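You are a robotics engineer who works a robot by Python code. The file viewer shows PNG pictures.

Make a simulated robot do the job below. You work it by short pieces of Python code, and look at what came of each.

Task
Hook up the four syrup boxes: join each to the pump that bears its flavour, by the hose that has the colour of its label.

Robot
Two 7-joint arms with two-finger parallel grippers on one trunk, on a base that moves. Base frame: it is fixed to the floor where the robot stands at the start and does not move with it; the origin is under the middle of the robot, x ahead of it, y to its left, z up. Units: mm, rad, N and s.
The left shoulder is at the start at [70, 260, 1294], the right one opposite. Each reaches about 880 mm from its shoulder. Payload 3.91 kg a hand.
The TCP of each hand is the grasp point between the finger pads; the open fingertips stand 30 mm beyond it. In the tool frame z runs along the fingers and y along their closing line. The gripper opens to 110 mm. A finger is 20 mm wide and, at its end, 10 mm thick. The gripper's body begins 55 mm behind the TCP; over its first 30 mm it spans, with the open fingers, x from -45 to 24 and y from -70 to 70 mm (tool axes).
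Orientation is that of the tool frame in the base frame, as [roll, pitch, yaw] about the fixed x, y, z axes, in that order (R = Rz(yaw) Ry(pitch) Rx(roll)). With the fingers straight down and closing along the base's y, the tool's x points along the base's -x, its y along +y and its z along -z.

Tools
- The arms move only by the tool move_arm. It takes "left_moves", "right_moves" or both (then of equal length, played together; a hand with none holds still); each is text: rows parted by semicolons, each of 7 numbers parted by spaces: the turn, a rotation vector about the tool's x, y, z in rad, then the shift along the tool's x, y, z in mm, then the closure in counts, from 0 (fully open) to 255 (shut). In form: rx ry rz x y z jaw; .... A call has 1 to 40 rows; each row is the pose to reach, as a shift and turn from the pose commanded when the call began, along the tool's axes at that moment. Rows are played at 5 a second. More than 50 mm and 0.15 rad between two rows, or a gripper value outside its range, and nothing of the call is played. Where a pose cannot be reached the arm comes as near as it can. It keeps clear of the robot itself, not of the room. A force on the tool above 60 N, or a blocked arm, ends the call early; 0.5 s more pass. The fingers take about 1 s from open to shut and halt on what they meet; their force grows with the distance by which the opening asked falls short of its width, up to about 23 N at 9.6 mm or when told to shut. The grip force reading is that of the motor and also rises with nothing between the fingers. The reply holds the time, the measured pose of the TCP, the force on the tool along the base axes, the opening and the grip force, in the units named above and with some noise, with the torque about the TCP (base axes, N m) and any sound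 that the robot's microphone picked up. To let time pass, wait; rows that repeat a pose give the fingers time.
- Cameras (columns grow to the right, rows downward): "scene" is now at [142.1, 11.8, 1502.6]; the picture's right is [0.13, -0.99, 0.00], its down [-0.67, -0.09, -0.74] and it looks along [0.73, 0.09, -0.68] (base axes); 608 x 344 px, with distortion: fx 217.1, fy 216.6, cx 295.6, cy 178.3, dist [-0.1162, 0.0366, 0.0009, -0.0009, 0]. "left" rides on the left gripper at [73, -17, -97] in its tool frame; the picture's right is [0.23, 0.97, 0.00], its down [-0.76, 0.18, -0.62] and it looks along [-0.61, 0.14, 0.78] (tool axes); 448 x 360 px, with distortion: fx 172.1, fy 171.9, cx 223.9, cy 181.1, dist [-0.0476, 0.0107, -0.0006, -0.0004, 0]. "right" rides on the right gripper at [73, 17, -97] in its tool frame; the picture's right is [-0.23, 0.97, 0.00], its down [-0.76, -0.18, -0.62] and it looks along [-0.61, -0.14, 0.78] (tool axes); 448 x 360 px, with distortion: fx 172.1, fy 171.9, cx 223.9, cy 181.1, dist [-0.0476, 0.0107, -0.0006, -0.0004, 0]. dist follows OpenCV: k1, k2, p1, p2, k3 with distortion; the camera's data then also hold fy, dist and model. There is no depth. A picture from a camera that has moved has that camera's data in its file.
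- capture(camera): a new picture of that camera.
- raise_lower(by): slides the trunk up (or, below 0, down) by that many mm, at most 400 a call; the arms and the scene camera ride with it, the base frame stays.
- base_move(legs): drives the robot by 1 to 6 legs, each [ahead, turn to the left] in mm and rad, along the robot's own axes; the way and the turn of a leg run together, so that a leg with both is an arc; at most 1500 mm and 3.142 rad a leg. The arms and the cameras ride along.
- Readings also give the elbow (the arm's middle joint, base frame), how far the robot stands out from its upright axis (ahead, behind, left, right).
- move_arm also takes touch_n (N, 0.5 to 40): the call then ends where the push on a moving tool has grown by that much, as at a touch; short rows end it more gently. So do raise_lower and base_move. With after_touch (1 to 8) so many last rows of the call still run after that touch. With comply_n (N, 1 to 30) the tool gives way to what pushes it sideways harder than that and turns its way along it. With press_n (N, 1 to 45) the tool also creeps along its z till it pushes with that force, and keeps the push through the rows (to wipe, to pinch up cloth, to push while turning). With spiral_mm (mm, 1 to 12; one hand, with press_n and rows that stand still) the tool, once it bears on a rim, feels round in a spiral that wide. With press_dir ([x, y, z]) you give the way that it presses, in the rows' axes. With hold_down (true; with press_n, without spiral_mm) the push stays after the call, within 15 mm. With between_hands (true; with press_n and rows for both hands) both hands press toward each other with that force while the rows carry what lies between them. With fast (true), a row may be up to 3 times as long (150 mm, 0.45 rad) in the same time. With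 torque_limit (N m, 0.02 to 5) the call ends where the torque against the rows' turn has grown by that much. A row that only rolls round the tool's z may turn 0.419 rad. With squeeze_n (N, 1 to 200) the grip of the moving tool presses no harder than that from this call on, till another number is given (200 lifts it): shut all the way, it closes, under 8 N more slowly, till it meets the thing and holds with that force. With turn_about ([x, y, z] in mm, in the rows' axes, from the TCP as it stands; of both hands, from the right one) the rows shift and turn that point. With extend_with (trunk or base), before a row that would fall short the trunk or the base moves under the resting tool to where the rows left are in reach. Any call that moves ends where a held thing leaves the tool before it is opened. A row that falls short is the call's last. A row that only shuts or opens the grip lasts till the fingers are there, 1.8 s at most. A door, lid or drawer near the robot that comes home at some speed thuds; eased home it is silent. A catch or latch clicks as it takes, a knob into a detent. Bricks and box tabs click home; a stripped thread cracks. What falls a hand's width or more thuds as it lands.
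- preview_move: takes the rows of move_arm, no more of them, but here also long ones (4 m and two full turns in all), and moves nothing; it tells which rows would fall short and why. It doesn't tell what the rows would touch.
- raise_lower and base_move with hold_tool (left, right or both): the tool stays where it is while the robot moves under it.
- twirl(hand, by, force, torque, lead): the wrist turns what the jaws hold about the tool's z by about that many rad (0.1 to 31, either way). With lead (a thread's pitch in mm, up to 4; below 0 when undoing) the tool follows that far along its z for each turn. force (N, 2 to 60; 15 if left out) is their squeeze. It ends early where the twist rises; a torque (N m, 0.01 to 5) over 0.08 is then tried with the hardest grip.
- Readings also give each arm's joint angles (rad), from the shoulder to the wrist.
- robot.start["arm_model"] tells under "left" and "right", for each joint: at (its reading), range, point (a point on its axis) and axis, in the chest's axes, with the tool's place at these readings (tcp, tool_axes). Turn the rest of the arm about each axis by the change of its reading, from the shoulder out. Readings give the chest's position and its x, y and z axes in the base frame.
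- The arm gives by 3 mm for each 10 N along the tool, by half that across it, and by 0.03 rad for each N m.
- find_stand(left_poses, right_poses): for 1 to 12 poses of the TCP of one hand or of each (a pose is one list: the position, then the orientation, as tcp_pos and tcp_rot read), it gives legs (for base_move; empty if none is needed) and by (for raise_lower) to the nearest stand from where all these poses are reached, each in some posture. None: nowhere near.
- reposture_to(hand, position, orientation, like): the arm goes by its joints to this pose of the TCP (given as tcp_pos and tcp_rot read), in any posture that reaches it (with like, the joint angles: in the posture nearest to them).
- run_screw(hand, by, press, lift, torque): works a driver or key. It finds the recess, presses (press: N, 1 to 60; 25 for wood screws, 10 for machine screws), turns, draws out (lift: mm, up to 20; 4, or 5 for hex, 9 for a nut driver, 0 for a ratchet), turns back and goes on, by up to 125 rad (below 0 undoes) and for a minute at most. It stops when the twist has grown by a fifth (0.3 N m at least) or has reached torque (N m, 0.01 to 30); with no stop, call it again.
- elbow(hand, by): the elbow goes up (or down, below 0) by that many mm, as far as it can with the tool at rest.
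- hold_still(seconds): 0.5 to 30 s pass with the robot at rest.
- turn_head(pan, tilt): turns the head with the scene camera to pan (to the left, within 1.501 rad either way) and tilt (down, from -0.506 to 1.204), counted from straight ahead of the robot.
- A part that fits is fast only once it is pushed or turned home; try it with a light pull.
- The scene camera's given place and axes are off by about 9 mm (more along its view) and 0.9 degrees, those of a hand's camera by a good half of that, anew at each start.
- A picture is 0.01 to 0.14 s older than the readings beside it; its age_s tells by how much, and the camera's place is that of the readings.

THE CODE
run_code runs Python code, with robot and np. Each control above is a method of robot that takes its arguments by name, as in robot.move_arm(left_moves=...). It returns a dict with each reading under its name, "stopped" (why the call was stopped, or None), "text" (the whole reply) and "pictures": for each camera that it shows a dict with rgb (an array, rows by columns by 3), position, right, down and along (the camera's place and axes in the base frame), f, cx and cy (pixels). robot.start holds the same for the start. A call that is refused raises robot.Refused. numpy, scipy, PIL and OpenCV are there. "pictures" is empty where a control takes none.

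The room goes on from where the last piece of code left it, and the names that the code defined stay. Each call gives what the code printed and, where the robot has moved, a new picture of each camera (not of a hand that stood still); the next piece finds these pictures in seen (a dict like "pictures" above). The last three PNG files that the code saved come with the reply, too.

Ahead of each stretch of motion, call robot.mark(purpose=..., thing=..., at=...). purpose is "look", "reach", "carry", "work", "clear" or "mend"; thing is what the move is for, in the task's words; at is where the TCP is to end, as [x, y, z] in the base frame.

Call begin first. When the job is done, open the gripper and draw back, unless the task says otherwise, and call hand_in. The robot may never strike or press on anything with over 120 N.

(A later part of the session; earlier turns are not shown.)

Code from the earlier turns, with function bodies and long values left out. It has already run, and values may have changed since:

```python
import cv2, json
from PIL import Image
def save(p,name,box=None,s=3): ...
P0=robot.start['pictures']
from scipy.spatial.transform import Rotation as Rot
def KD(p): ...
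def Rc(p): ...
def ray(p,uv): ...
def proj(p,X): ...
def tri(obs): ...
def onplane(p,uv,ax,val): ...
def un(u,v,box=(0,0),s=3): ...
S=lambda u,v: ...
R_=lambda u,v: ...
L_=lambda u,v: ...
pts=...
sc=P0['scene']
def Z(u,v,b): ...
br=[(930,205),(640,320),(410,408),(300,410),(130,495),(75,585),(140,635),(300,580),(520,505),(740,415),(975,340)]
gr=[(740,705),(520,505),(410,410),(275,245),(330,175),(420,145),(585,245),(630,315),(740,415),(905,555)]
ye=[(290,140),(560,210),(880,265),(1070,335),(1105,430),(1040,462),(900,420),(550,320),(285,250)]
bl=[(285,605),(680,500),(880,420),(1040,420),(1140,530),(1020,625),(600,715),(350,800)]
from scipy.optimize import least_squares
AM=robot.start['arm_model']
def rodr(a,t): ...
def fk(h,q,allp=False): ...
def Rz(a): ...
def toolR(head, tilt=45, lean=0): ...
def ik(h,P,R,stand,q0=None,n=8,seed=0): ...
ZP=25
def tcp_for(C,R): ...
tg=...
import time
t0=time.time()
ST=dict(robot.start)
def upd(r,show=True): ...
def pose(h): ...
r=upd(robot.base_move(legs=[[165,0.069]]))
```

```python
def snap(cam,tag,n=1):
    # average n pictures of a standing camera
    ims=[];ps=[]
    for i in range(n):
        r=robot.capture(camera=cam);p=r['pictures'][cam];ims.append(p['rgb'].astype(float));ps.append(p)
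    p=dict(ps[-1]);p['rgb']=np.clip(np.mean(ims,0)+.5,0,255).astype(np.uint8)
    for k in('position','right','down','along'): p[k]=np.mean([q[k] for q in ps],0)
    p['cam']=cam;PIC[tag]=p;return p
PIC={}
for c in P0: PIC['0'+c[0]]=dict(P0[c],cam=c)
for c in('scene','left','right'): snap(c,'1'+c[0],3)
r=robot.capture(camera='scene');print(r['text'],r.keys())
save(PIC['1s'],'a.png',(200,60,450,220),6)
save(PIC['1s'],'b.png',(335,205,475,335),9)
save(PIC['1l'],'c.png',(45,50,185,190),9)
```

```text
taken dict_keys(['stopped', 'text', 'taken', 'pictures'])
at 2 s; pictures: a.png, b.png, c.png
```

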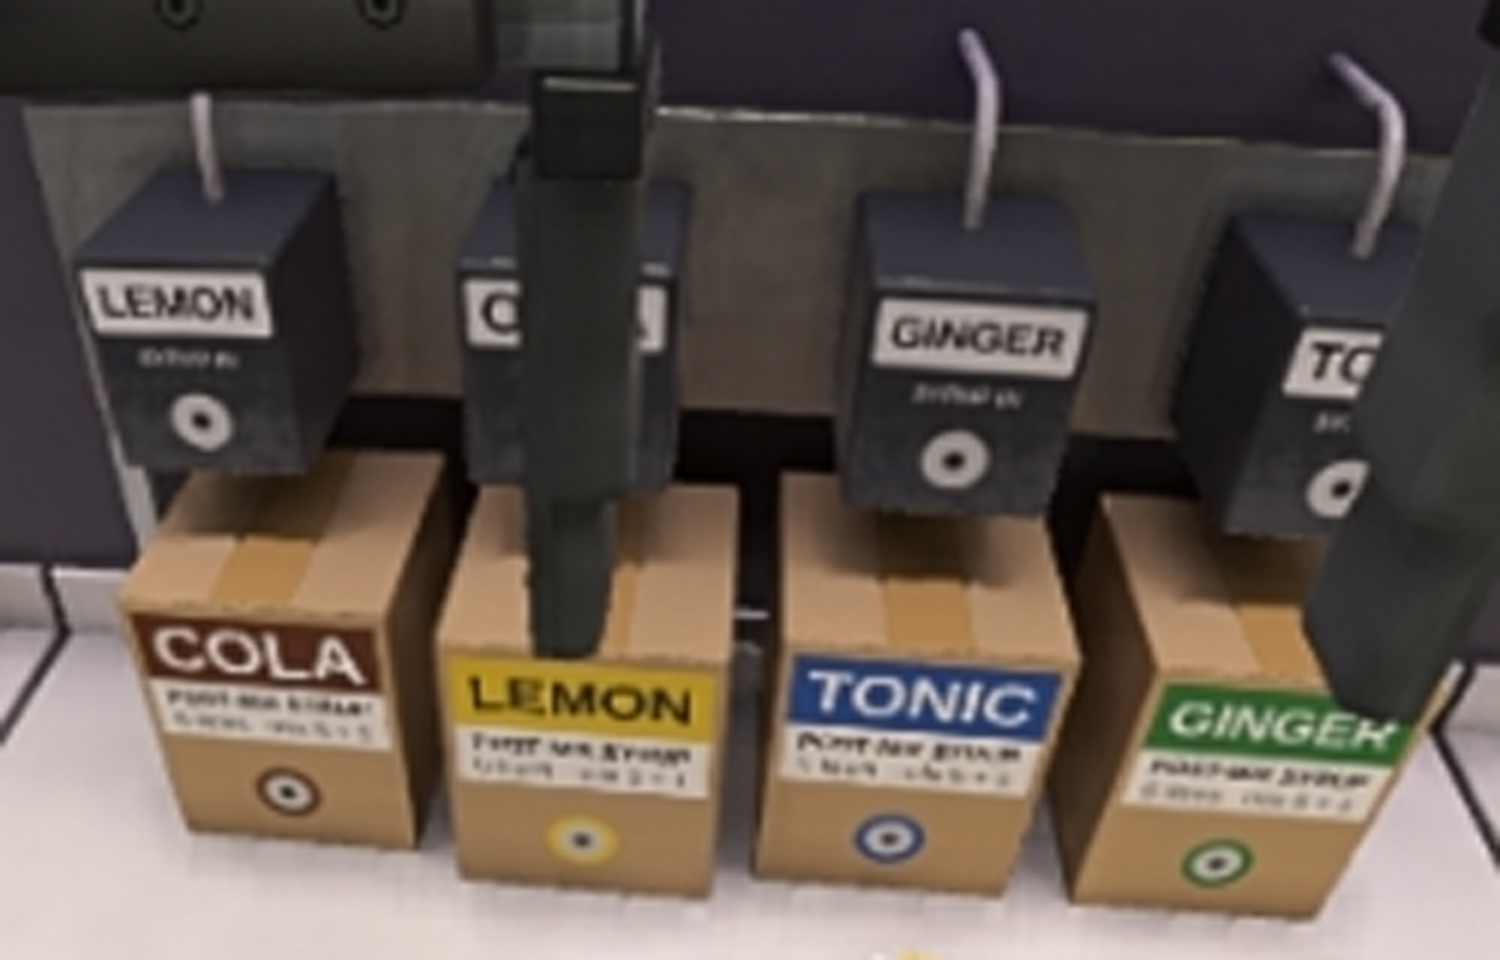

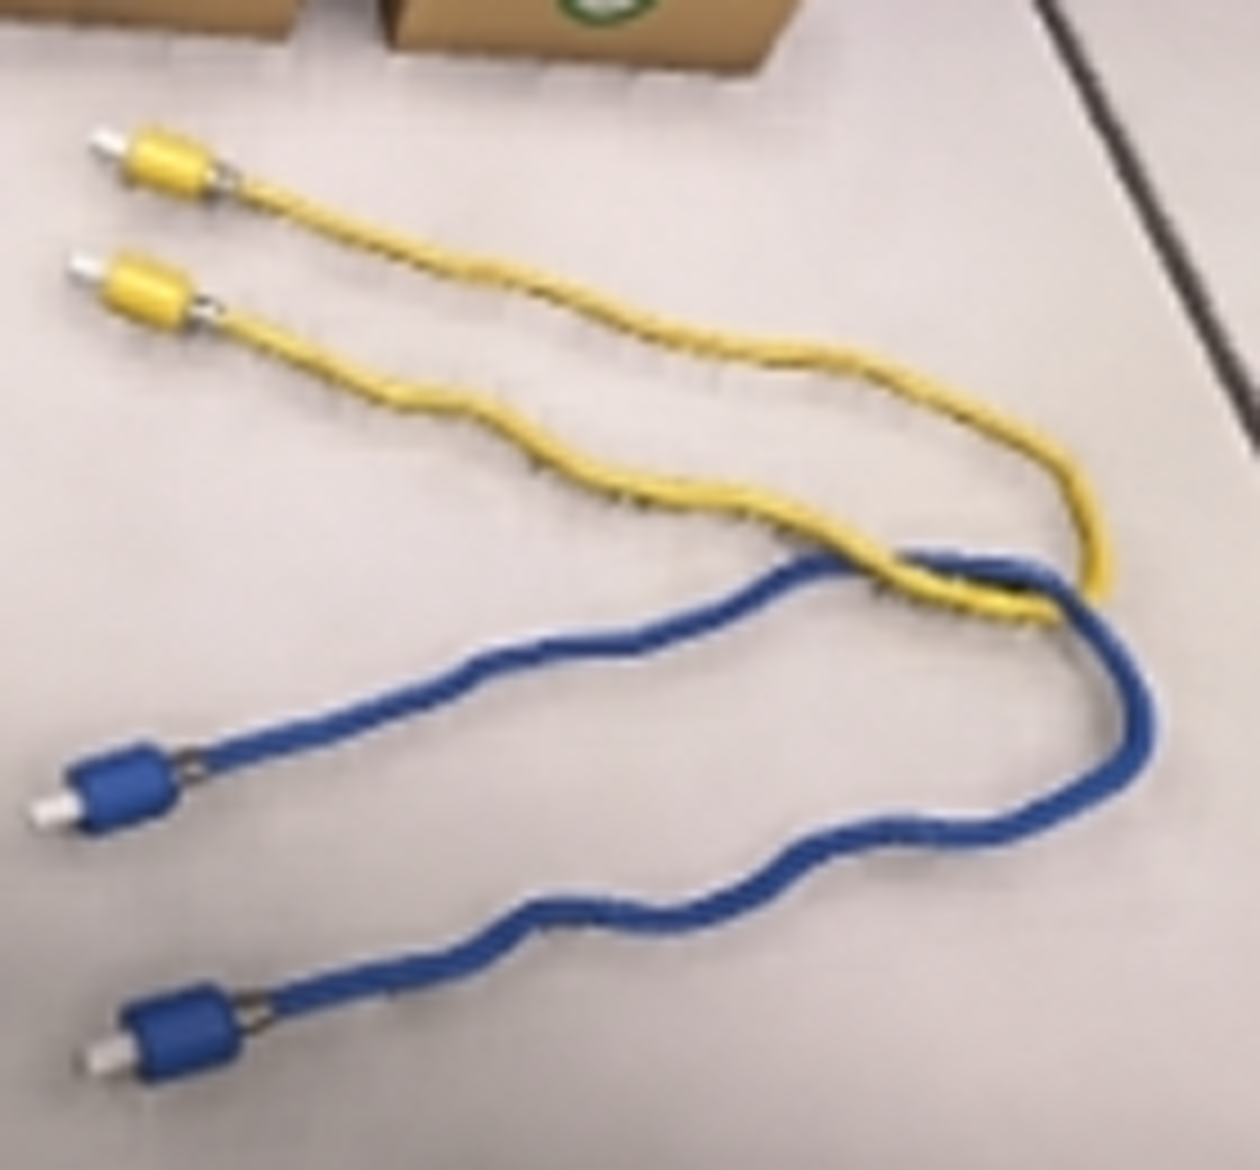

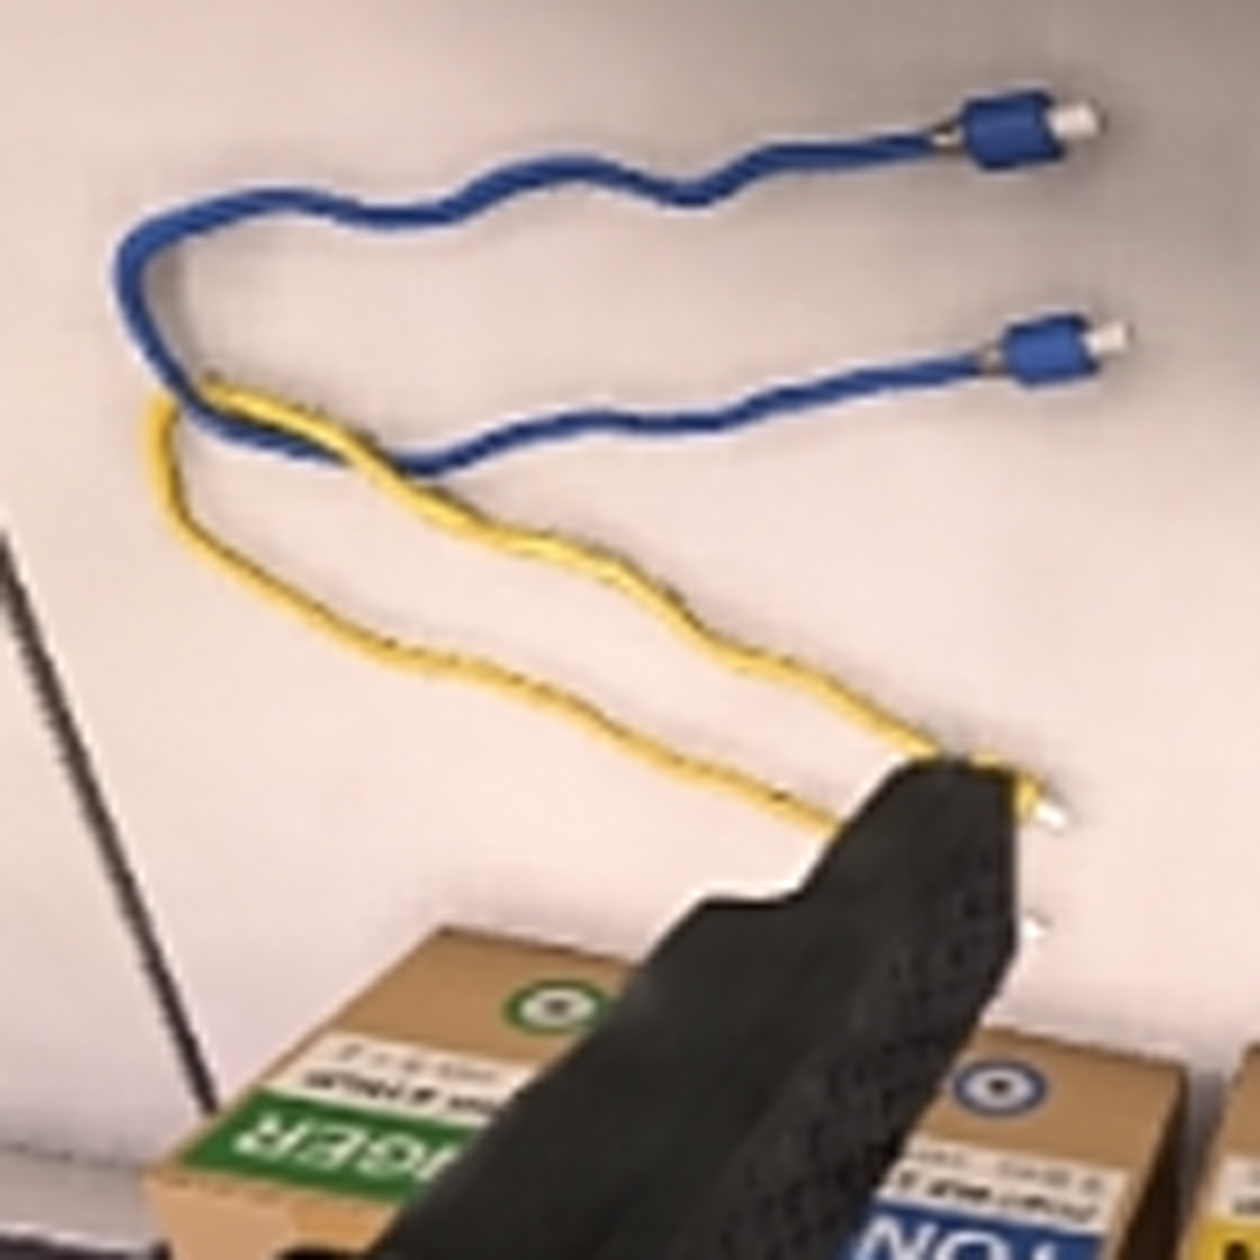

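```python
from scipy.interpolate import PchipInterpolator
def htl(R):
    # heading, tilt, lean of a tool rotation (lean taken about the nose for a 45 deg tilt only)
    y=R[:,1];head=np.degrees(np.arctan2(y[0],-y[1]))
    R0=Rz(np.radians(head)).T@R
    return head,np.degrees(np.arctan2(R0[0,2],-R0[2,2]))
CMD={h:pose(h) for h in('left','right')}
JAW={'left':0,'right':0}
def jaw(g): return int(round(255*(1-g/110)))
def curve(h,wps,start=None):
    # wps: (C, head, tilt, jaw[, lean]); C = point ZP along the fingers
    P,R=start or CMD[h];hd,tl=htl(R)
    w0=wps[0][1];hd=hd+360*round((w0-hd)/360)
    dR=Rot.from_matrix(toolR(hd,tl).T@R).as_rotvec()
    A=[np.r_[P+R[:,2]*ZP,hd,tl,JAW[h],0]]+[np.r_[w[0],w[1],w[2],w[3],w[4] if len(w)>4 else 0] for w in wps]
    A=np.array(A,float)
    d=[max(np.linalg.norm(b[:3]-a[:3]),4.5*np.linalg.norm((b-a)[[3,4,6]]),1) for a,b in zip(A[:-1],A[1:])]
    s=np.r_[0,np.cumsum(d)];f=PchipInterpolator(s,A)
    out=[]
    for u in np.linspace(0,s[-1],600):
        a=f(u);R=toolR(a[3],a[4],a[6])@Rot.from_rotvec(dR*max(0,1-u/s[1])).as_matrix()
        out.append((a[:3]-R[:,2]*ZP,R,a[5]))
    return out
def cost(cv,step,rstep):
    return np.r_[0,np.cumsum([max(np.linalg.norm(b[0]-a[0])/step,Rot.from_matrix(a[1].T@b[1]).magnitude()/rstep,1e-6) for a,b in zip(cv[:-1],cv[1:])])]
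def sample(cv,c,n):
    w=np.ones(n)
    if n>=3: w[0]=.55;w[-1]=.4
    if n>=5: w[-2]=.75
    t=np.cumsum(w)/w.sum()*c[-1]
    return [cv[min(len(cv)-1,int(np.searchsorted(c,x-1e-9)))] for x in t[:-1]]+[cv[-1]]
def rows(h,ps,start=None):
    P0_,R0=start or CMD[h]
    return '; '.join('%.4f %.4f %.4f %.2f %.2f %.2f %d'%(*Rot.from_matrix(R0.T@R).as_rotvec(),*(R0.T@(P-P0_)),int(round(j))) for P,R,j in ps)
def plan(W,step=42,rstep=0.13):
    cvs={h:curve(h,w) for h,w in W.items()};cs={h:cost(cv,step,rstep) for h,cv in cvs.items()}
    m=max(c[-1] for c in cs.values());n=int(np.ceil(m+(1.3 if m>1 else 0)))
    return {h:sample(cvs[h],cs[h],n) for h in W}
def prev(pl):
    r=robot.preview_move(**{h+'_moves':rows(h,ps) for h,ps in pl.items()});print(len(list(pl.values())[0]),'rows;',r['text']);return r
def brief(r,hs=('left','right')):
    print('t',r['t'],'stopped:',r['stopped'])
    for h in hs:
        P,R=pose(h);print(h,'C',(P+R[:,2]*ZP).round(1),'head,tilt',np.round(htl(R),1),'F',r[h+'_force'],'T',r[h+'_torque'],'gap',r[h+'_finger_gap'],r[h+'_finger_force'],'q',np.round(r[h+'_joint angles'],2),'elbow',r[h+'_elbow'])
    known=('t:','left_','right_','trunk travel','robot x','stands out','chest ','head pan')
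    for l in r['text'].split('\n'):
        if not l.startswith(known): print('  >',l)
def run(pl,**kw):
    r=upd(robot.move_arm(**{h+'_moves':rows(h,ps) for h,ps in pl.items()},**kw),False)
    for h,ps in pl.items():
        P,R=pose(h);JAW[h]=int(round(ps[-1][2]))
        e=np.linalg.norm(P-ps[-1][0]);ea=Rot.from_matrix(R.T@ps[-1][1]).magnitude()
        print(h,'miss %.1f mm %.3f rad'%(e,ea),(P-ps[-1][0]).round(1))
        CMD[h]=(ps[-1][0],ps[-1][1]) if (r['stopped'] is None and e<3 and ea<0.02 and not kw.get('press_n')) else (P,R)
    brief(r,tuple(pl));return r
J48=jaw(50)
pl=plan({'left':[((545,215,1230),245,22,70),((612,205,1000),307,45,J48)],
         'right':[((600,-150,1240),128,22,70),((718,-100,1000),77,45,J48)]})
prev(pl)
for h in pl: print(h,[p[0].round().tolist() for p in pl[h]][::3])
```

```text
19 rows; every row is in reach
left [[473.0, 120.0, 1401.0], [504.0, 173.0, 1353.0], [531.0, 211.0, 1298.0], [555.0, 225.0, 1235.0], [575.0, 227.0, 1163.0], [591.0, 225.0, 1081.0], [601.0, 219.0, 1018.0]]
right [[469.0, -121.0, 1418.0], [519.0, -140.0, 1372.0], [567.0, -152.0, 1318.0], [611.0, -158.0, 1254.0], [653.0, -154.0, 1178.0], [690.0, -137.0, 1089.0], [714.0, -117.0, 1018.0]]
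at 2 s; pictures: scene
```

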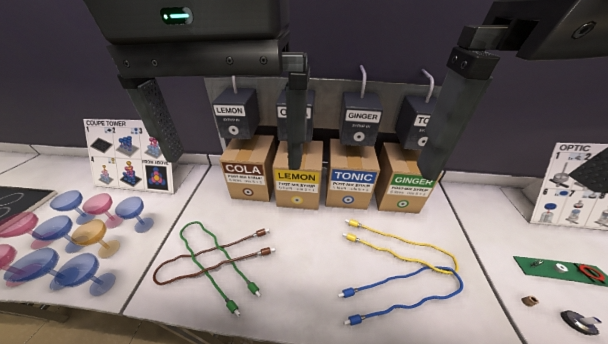

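```python
S1=lambda u,v:(PIC['1s'],un(u,v,(200,60),6))
pp={'lemon':[S(410,353),S1(201,420)],'ginger':[S(939,357),S1(954,460)],'tonic':[S(1206,366),S1(1341,488)],'bcola':[S(477,635),S1(288,791)],'btonic':[S(913,643),S1(889,838)]}
for k,o in pp.items(): print(k,*tri(o))
xs=min(tri(pp[k])[0][0] for k in('ginger','tonic'))
if xs>825:
    robot.mark(purpose='reach',thing='brown and yellow hose plugs',at=pl['left'][-1][0].round().tolist())
    run(pl)
    for c in('scene','left','right'): snap(c,'2'+c[0],3)
    save(PIC['2l'],'a.png',None,3);save(PIC['2r'],'b.png',None,3);save(PIC['2s'],'c.png',(130,50,500,344),4)
```

```text
lemon [ 886.77  355.85 1142.83] [array([0.2, 0.1]), array([-0.2, -0.1])]
ginger [ 897.08  -46.35 1158.44] [array([ 0.4, -0.2]), array([-0.5,  0.2])]
tonic [ 912.87 -242.58 1160.58] [array([ 0.2, -0.2]), array([-0.3,  0.2])]
bcola [841.06 324.99 900.77] [array([0.2, 0.1]), array([-0.2, -0.1])]
btonic [861.41 -53.22 915.53] [array([ 0.3, -0.1]), array([-0.4,  0. ])]
left miss 2.7 mm 0.002 rad [-2.5 -1.1 -0.5]
right miss 2.2 mm 0.002 rad [-1.5  1.1  1. ]
t 6.6 stopped: None
left C [609.5 203.9 999.5] head,tilt [-52.9  45. ] F [-0.8, 0.5, 0.1] T [0.01, 0.01, 0.03] gap 50.1 0.1 q [ 1.53  1.   -1.95  2.32 -0.44 -0.4  -1.58] elbow [420.9, 586.7, 1277.4]
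right C [ 716.5  -98.9 1001. ] head,tilt [76.9 45. ] F [-0.2, 0.5, 0.3] T [0.0, 0.0, -0.01] gap 50.4 0.1 q [ 1.56  0.84 -1.88  1.9  -0.5   0.07 -1.81] elbow [549.2, -488.6, 1279.1]
  > left joints allow a turn about the tool's z of: [1.396, -4.538]
  > right joints allow a turn about the tool's z of: [4.887, -1.222]
at 7 s; pictures: scene, right, left, a.png, b.png, c.png
```

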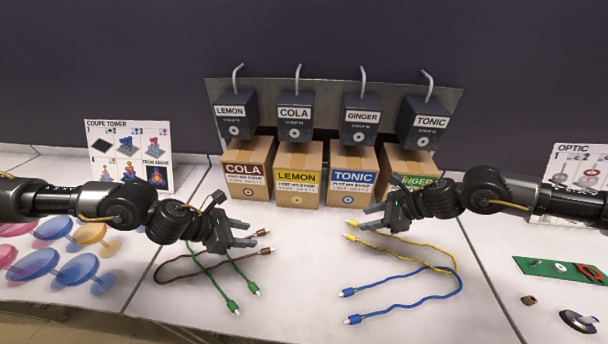

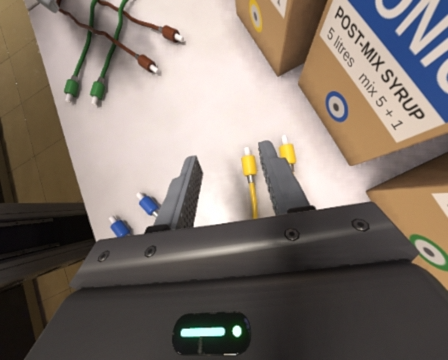

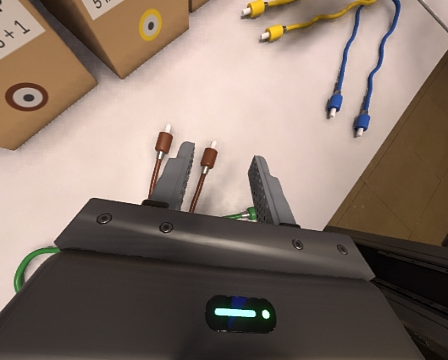

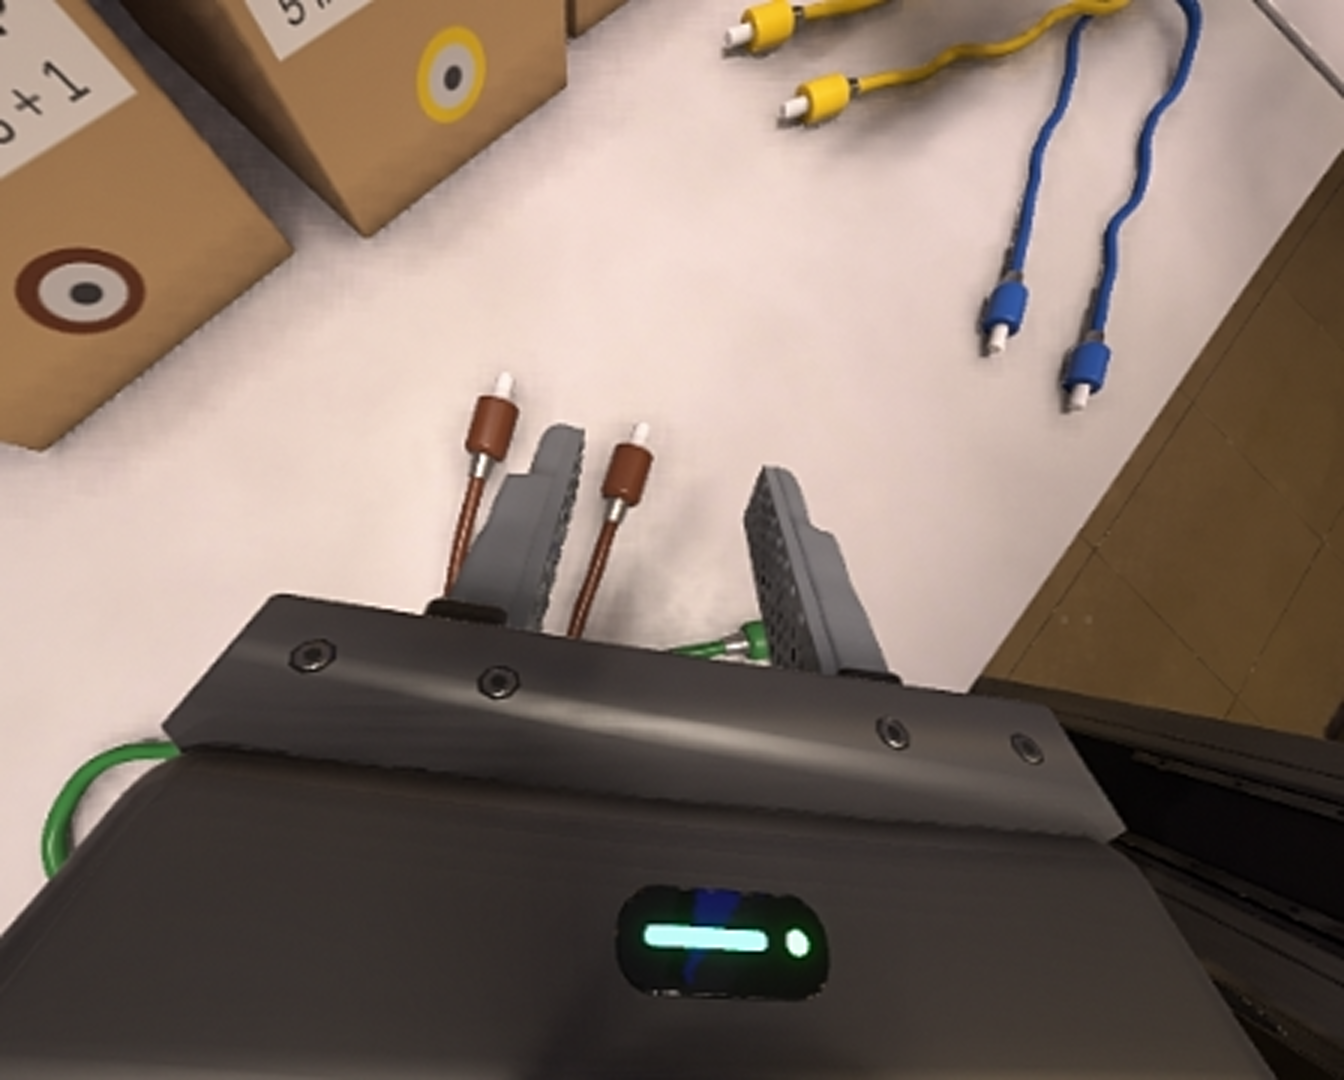

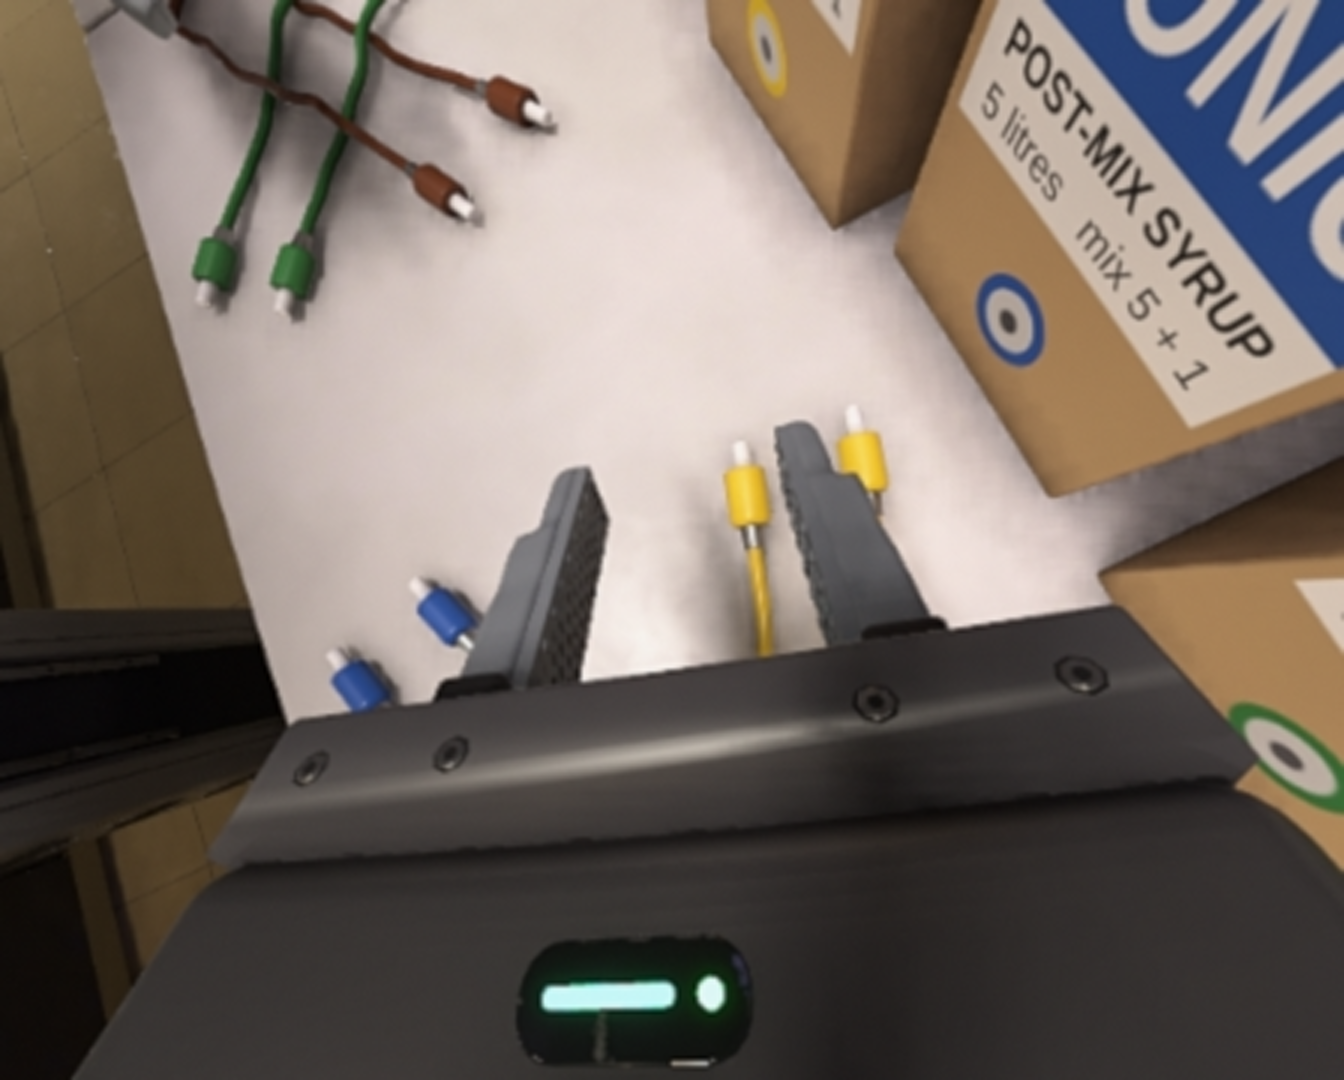

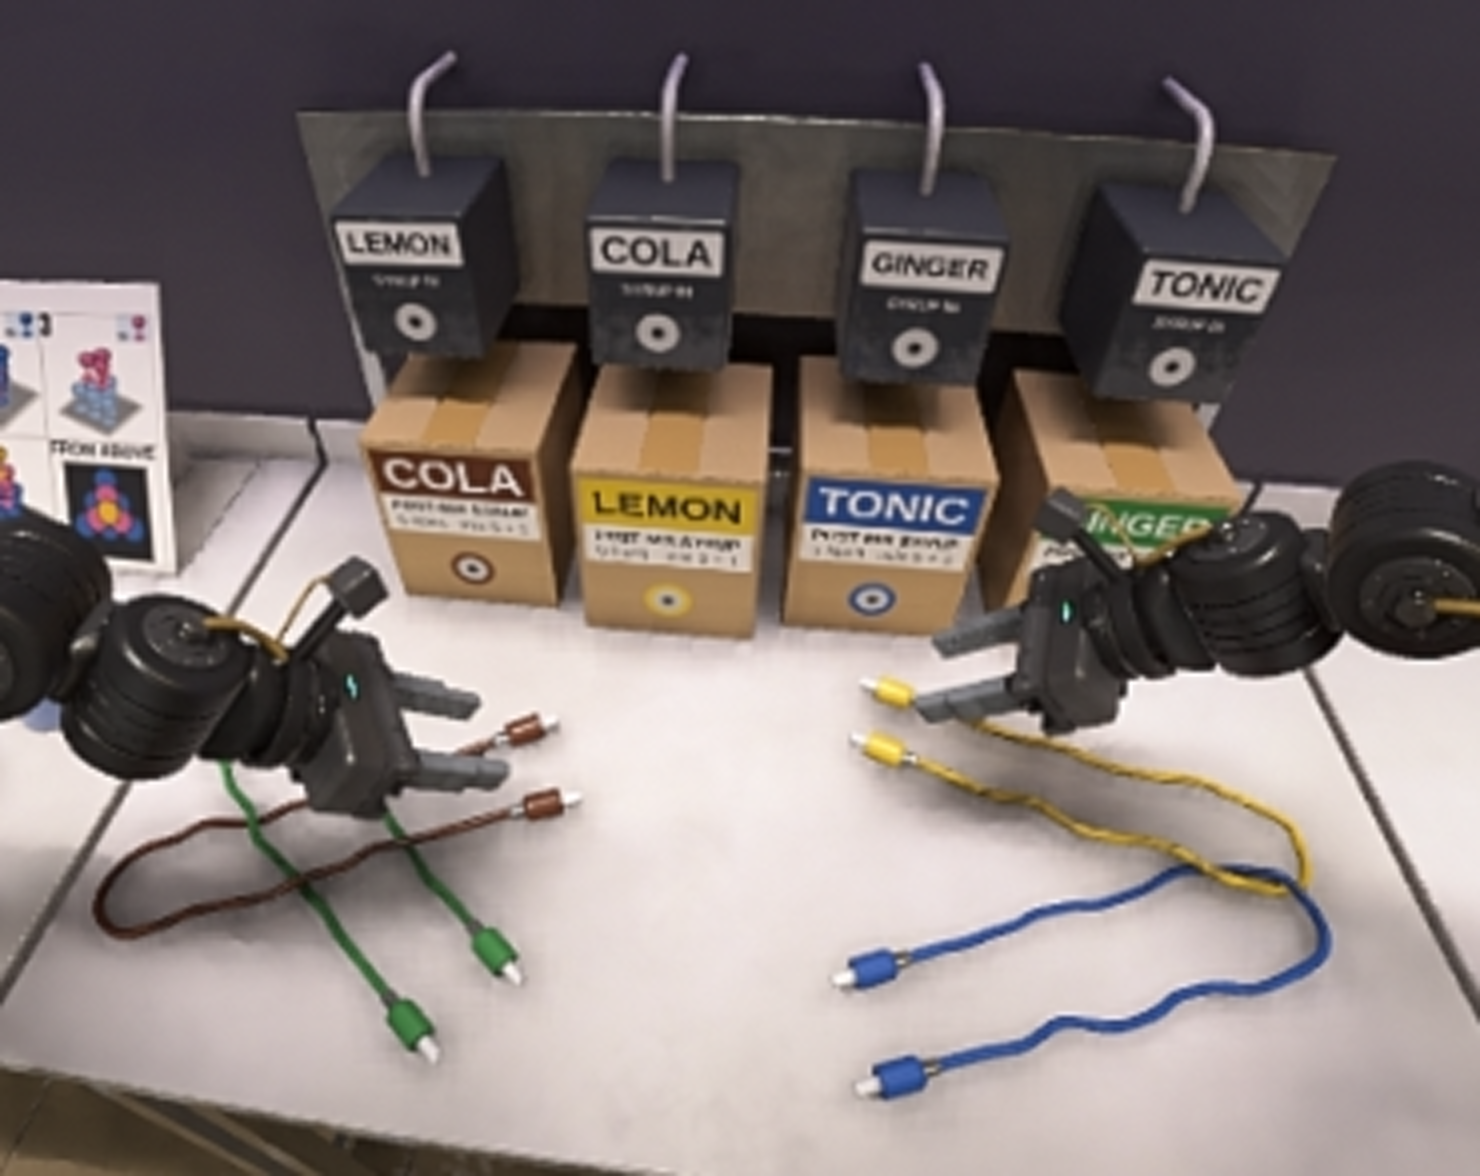

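```python
from scipy import ndimage as ndi
OBS={}  # (pic,point)->uv
def up(p,uv,rad,s=8):
    x0,y0=int(round(uv[0]))-rad,int(round(uv[1]))-rad
    im=cv2.copyMakeBorder(p['rgb'],60,60,60,60,cv2.BORDER_REPLICATE)[y0+60:y0+2*rad+61,x0+60:x0+2*rad+61]
    return cv2.resize(im,None,fx=s,fy=s,interpolation=cv2.INTER_CUBIC).astype(float),(x0,y0)
def dot(p,uv,rpx):
    im,b=up(p,uv,int(rpx*2+3));g=im.mean(2);yy,xx=np.mgrid[:g.shape[0],:g.shape[1]]
    c=np.array([(uv[0]-b[0]+.5)*8-.5,(uv[1]-b[1]+.5)*8-.5])
    for i in range(6):
        m=(xx-c[0])**2+(yy-c[1])**2<(8*rpx*1.35)**2
        lo,hi=g[m].min(),np.percentile(g[m],85);w=np.clip((lo+.6*(hi-lo))-g,0,.45*(hi-lo))*m
        lab,n=ndi.label(w>0);k=lab[int(c[1]),int(c[0])]
        if k: w=w*(lab==k)
        c=np.array([(w*xx).sum(),(w*yy).sum()])/w.sum()
    return np.array(un(c[0],c[1],b,8))
def chroma(im,col):
    r,g,b=im[...,0],im[...,1],im[...,2];s=r+g+b+30
    return {'Y':(r+g)/2-b,'G':g-(r+b)/2,'B':b-(r+g)/2,'R':r-(g+b)/2}[col]/s
def body(p,uv,rpx,col,ret=False):
    im,b=up(p,uv,int(rpx*2.6+3));c=chroma(im,col);cy=cx=c.shape[0]//2;k=int(rpx*4)
    hi=np.median(c[cy-k:cy+k,cx-k:cx+k]);lo=np.percentile(c,30)
    m=ndi.binary_fill_holes(c>(hi+lo)/2).astype(np.uint8)
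    ks=int(rpx*8*1.0)|1;m=cv2.morphologyEx(m,cv2.MORPH_OPEN,cv2.getStructuringElement(cv2.MORPH_ELLIPSE,(ks,ks)))
    lab,n=ndi.label(m);k=lab[cy,cx]
    if not k: return np.array(uv)
    y,x=ndi.center_of_mass(lab==k);return np.array(un(x,y,b,8))
def corr(p,cal=None):
    cal=CAL[p['cam']] if cal is None else cal
    R=Rc(p);Rn=R@Rot.from_rotvec(cal[3:6]).as_matrix();q=dict(p)
    q['position']=np.array(p['position'])+R@cal[:3];q['right'],q['down'],q['along']=Rn.T;return q
CAL={c:np.zeros(6) for c in('scene','left','right')}
PT={'bC':pts['box cola'],'bL':pts['box lemon'],'bT':pts['box tonic'],'bG':pts['box ginger'],'Gn':pts['green near'],'Gf':pts['green far'],'Rn':pts['brown near'],'Rf':pts['brown far'],'Bn':pts['blue near'],'Bf':pts['blue far'],'Yn':pts['yel near'],'Yf':pts['yel far']}
G={}
for k,o in PT.items():
    for p,uv in o:
        G[('0'+[c for c in P0 if P0[c] is p][0][0],k)]=uv
for k,uv in {'pL':(410,353),'pG':(939,357),'pT':(1206,366)}.items(): G[('0s',k)]=S(*uv)[1]
del G[('0s','bL')]
for k,uv in {'pL':(415,321),'pC':(657,332),'pG':(914,348),'pT':(1171,366),'bC':(472,568),'bL':(667,600),'bT':(871,599),'Rf':(525,730),'Rn':(543,803),'Gf':(493,950),'Gn':(410,1024),'Yf':(893,691),'Yn':(885,749),'Bf':(872,969),'Bn':(901,1077)}.items(): G[('2s',k)]=un(*uv,(130,50),4)
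G[('1s','bG')]=un(1217,863,(200,60),6)
for k,uv in {'bC':(86,292),'bL':(452,77),'Rf':(492,428),'Rn':(627,474),'Yn':(826,98),'Yf':(770,25),'Bf':(1006,305),'Bn':(1088,366)}.items(): G[('2l',k)]=un(*uv)
for k,uv in {'bL':(766,47),'bT':(1008,320),'bG':(1287,756),'Rf':(511,98),'Rn':(437,185),'Gn':(214,262),'Gf':(293,268),'Yn':(746,495),'Bf':(444,614),'Bn':(358,686)}.items(): G[('2r',k)]=un(*uv)
X0={k:tri(o)[0] for k,o in PT.items()}
X0.update(pL=np.array([880,350,1150.]),pC=np.array([885,150,1150.]),pG=np.array([897,-46,1158.]),pT=np.array([912,-242,1160.]))
def refine(t,k,uv):
    p=PIC[t];d=(X0[k]-p['position'])@p['along'];sc_=p['f']/d
    return dot(p,uv,max(1.3,5*sc_)) if k[0] in 'bp' else body(p,uv,11*sc_,k[0])
for (t,k),uv in G.items():
    OBS[(t,k)]=refine(t,k,uv)
    if np.linalg.norm(OBS[(t,k)]-uv)>0.8: print('moved',t,k,OBS[(t,k)]-uv); OBS[(t,k)]=np.array(uv)
def BA(verbose=True):
    ks=sorted({k for t,k in OBS});ts=sorted({t for t,k in OBS});cams=['scene','left','right']
    ob={t:[k for k in ks if (t,k) in OBS] for t in ts}
    def unpack(x):
        cal={c:x[6*i:6*i+6]*[1,1,1,.001,.001,.001] for i,c in enumerate(cams)}
        dp={t:x[18+6*i:24+6*i]*[1,1,1,.001,.001,.001] for i,t in enumerate(ts)};o=18+6*len(ts)
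        return cal,dp,{k:x[o+3*i:o+3*i+3] for i,k in enumerate(ks)}
    def res(x,det=False):
        cal,dp,X=unpack(x);r=[];D={}
        for t in ts:
            p=corr(PIC[t],cal[PIC[t]['cam']]+dp[t]);e=np.atleast_2d(proj(p,[X[k] for k in ob[t]]))-np.array([OBS[(t,k)] for k in ob[t]])
            r.append(e.ravel()/0.25);D[t]=dict(zip(ob[t],e.round(1).tolist()))
            r.append(dp[t]/[.4,.4,.4,.0015,.0015,.0015])
        for c in cams: r.append(cal[c]/(np.array([5,5,8,.01,.01,.01])*(1 if c=='scene' else .6)))
        r.append(np.concatenate([(X[k]-X0[k])/300 for k in ks]))
        for grp,sg in((['Gn','Gf','Rn','Rf','Bn','Bf','Yn','Yf'],.5),(['bC','bL','bT','bG'],.3),(['pL','pC','pG','pT'],.3)):
            z=np.array([X[k][2] for k in grp if k in X]);r.append((z-z.mean())/sg)
        return D if det else np.concatenate(r)
    x=np.r_[np.concatenate([CAL[c]*[1,1,1,1e3,1e3,1e3] for c in cams]),np.zeros(6*len(ts)),np.concatenate([X0[k] for k in ks])]
    s=least_squares(res,x,loss='soft_l1',f_scale=2,max_nfev=25)
    cal,dp,X=unpack(s.x);sd=np.sqrt(np.diag(np.linalg.inv(s.jac.T@s.jac)));_,_,SX=unpack(sd)
    CAL.update(cal);X0.update(X)
    for c in cams: print(c,cal[c][:3],np.degrees(cal[c][3:]))
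    for k in ks: print(k,X[k].round(1),SX[k].round(1))
    if verbose:
        for t,d in res(s.x,True).items(): print(t,d)
    print('cost',s.cost)
BA()
```

```text
moved 0r bT [ 0.18 -2.35]
moved 0l Gn [0.7 0.6]
moved 0l Bf [-0.7  0.4]
moved 2s Gn [-0.65 -0.69]
moved 2l Yn [ 0.39 -0.83]
moved 2l Yf [ 0.68 -0.67]
moved 2l Bf [ 0.72 -0.58]
moved 2l Bn [ 0.41 -1.04]
moved 2r Rf [-1.92 -0.19]
moved 2r Rn [-1.4  -0.18]
scene [ 4.86 -4.34 -1.69] [0.03 0.26 0.59]
left [  4.05   7.44 -12.97] [ 0.63  0.08 -0.05]
right [-7.19 -2.44 -7.93] [-0.13 -0.47 -0.71]
Bf [548.1 -77.  881.8] [1.7 1.2 3. ]
Bn [481.2 -96.7 881.8] [1.7 1.3 3. ]
Gf [512.4 189.1 881.3] [1.6 1.1 3. ]
Gn [452.7 228.  881.3] [1.6 1.2 3. ]
Rf [693.5 220.8 881.4] [1.7 1.1 3. ]
Rn [628.6 185.5 882.6] [1.6 1.  3. ]
Yf [787.6 -88.5 881.8] [2.  1.3 3. ]
Yn [729.1 -81.3 881.3] [1.9 1.2 3. ]
bC [833.  312.  918.5] [2.2 1.3 3.1]
bG [ 877.4 -261.7  918.6] [2.5 1.8 3. ]
bL [827.8 122.  918.4] [1.9 1.2 3. ]
bT [862.6 -62.  918.5] [2.1 1.3 3. ]
pC [ 888.5  140.9 1159.1] [6.2 2.1 4.7]
pG [ 904.   -56.6 1159.1] [6.6 1.8 4.7]
pL [ 873.1  336.7 1159.1] [6.4 3.3 4.7]
pT [ 919.7 -255.4 1159.1] [7.  3.1 4.7]
0l {'Bf': [-0.4, 0.2], 'Bn': [0.3, -0.3], 'Gf': [-0.1, -0.3], 'Gn': [0.1, 0.0], 'Rf': [0.0, 0.1], 'Rn': [0.0, -0.0], 'Yf': [-0.0, 0.2], 'Yn': [0.1, 0.2], 'bC': [0.1, -0.1], 'bL': [0.0, -0.1], 'bT': [-0.2, -0.1]}
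0r {'Bf': [0.5, 0.0], 'Bn': [0.8, -0.1], 'Gf': [-0.1, 0.2], 'Gn': [-0.5, 0.2], 'Yf': [0.2, -0.1], 'Yn': [0.0, -0.0], 'bG': [0.0, 0.2], 'bL': [-0.2, -0.2], 'bT': [0.2, -0.0]}
0s {'Bf': [-0.2, -0.2], 'Bn': [-0.0, -0.1], 'Gf': [0.2, 0.0], 'Gn': [0.5, 0.3], 'Rf': [-0.1, -0.3], 'Rn': [-0.2, -0.4], 'Yf': [0.1, 0.1], 'Yn': [0.2, -0.1], 'bC': [-0.3, 0.1], 'bG': [0.2, 0.2], 'bT': [0.1, 0.2], 'pG': [-0.1, 0.0], 'pL': [-0.0, -0.1], 'pT': [-0.1, 0.1]}
1s {'bG': [0.0, 0.0]}
2l {'Bf': [0.2, 0.7], 'Bn': [-0.0, -0.1], 'Rf': [0.1, 0.0], 'Rn': [0.1, 0.4], 'Yf': [-0.0, 0.0], 'Yn': [-0.8, -0.4], 'bC': [0.0, -0.2], 'bL': [0.0, -0.0]}
2r {'Bf': [0.3, 0.2], 'Bn': [0.1, 0.2], 'Gf': [-0.1, -0.7], 'Gn': [-0.2, -0.3], 'Rf': [-0.1, 0.1], 'Rn': [0.4, 0.4], 'Yn': [-0.9, 0.2], 'bG': [-0.0, -0.1], 'bL': [-0.0, -0.2], 'bT': [-0.0, -0.2]}
2s {'Bf': [-0.0, -0.1], 'Bn': [0.1, -0.0], 'Gf': [0.0, 0.2], 'Gn': [-0.3, -0.1], 'Rf': [-0.1, -0.3], 'Rn': [-0.0, -0.2], 'Yf': [0.1, 0.0], 'Yn': [0.1, 0.0], 'bC': [-0.2, 0.1], 'bL': [0.0, 0.1], 'bT': [0.2, 0.1], 'pC': [-0.0, 0.0], 'pG': [-0.0, 0.0], 'pL': [-0.0, 0.1], 'pT': [0.0, -0.0]}
cost 85.27690620504265
at 7 s; pictures: none, as the robot has not moved
```

```python
CAMT={'left':(np.array([73,-17,-97.]),),'right':(np.array([73,17,-97.]),)}
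def toolcam(p,P,R):
    q=dict(p);q['position']=R.T@(p['position']-P)
    for k in('right','down','along'): q[k]=R.T@p[k]
    return q
TC={}
for h in('left','right'):
    q=toolcam(PIC['2'+h[0]],*CMD[h]);print(h,q['position'],q['right'].tolist(),q['down'].tolist(),q['along'].tolist())
    q=toolcam(PIC['2'+h[0]],*pose(h));print(h,q['position'],q['right'].tolist(),q['down'].tolist(),q['along'].tolist())
    q=toolcam(P0[h],np.array(robot.start[h+'_tcp_pos']),Rot.from_euler('xyz',robot.start[h+'_tcp_rot']).as_matrix());print(h,q['position'],q['right'].tolist(),q['down'].tolist(),q['along'].tolist())
    c=CAMT[h][0];al=-c/np.linalg.norm(c)
    TC[h]=q
def crop(p,c,rad,s,marks=()):
    im,b=up(p,c,rad,s);im=np.clip((np.clip(im,0,255)/255)**0.7*255,0,255).astype(np.uint8).copy()
    for uv,col in marks:
        cv2.circle(im,(int(round((uv[0]-b[0]+.5)*s-.5)),int(round((uv[1]-b[1]+.5)*s-.5))),3,col,-1)
    return im,b
ims=[];
for h in('left','right'):
    row=[]
    for t,g in(('1',110),('2',50.2)):
        for sg in(-1,1):
            X=[(x,sg*g/2,30) for x in(-10,10)]+[(10,sg*(g/2+10),30)]
            a=proj(TC[h],X);b_=proj(corr(TC[h] | {'cam':h}),X)
            im,b=crop(PIC[t+h[0]],a[1]+[0,8],18,10,[(u,(255,0,0)) for u in a]+[(u,(0,255,0)) for u in b_]);row.append(im);print(h,t,sg,b)
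    ims.append(np.hstack(row))
Image.fromarray(np.vstack(ims)).save('a.png')
```

```text
left [ 72.12 -13.76 -98.33] [0.2283175129966964, 0.9735667088727686, -0.0014921908889316687] [-0.7627891103305714, 0.17799755237689946, -0.6216505968057364] [-0.6048907624855018, 0.1431468314129337, 0.783301270339928]
left [ 72.96 -16.28 -98.21] [0.2269252775336351, 0.9738925670027564, -0.0011984794801487564] [-0.762668079485521, 0.17700629304833845, -0.6220819823424824] [-0.6055670519204444, 0.1421551376527339, 0.7829592533889065]
left [ 72.92 -17.21 -97.54] [0.22672072134012783, 0.9740336252006643, -0.0018307084595414963] [-0.763149559783247, 0.17638007576065576, -0.6216795865052204] [-0.6051187564798354, 0.14230467899552962, 0.7832276035050585]
right [ 73.36  14.51 -98.92] [-0.22838749872295827, 0.9735745991403304, -0.0031032782369242035] [-0.7633117612311293, -0.18099495169752497, -0.6200519273627346] [-0.604261789362788, -0.13923748588249116, 0.7844959288875911]
right [ 72.19  16.25 -98.67] [-0.22707574351285326, 0.973883553802446, -0.002326014016152303] [-0.763180672149143, -0.17938547157433937, -0.6206806942752724] [-0.6049212814182785, -0.13916047917252278, 0.7840011826035351]
right [ 74.23  17.73 -98.17] [-0.22775812459649988, 0.9736722673207966, 0.0004272360760642765] [-0.7616348179429067, -0.17782939109901902, -0.6231012532152604] [-0.6067575067749108, -0.1423245940766816, 0.7820696822490962]
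left 1 -1 (140, 122)
left 1 1 (270, 150)
left 2 -1 (178, 130)
left 2 1 (238, 143)
right 1 -1 (142, 151)
right 1 1 (271, 123)
right 2 -1 (174, 144)
right 2 1 (233, 131)
at 7 s; pictures: a.png
```

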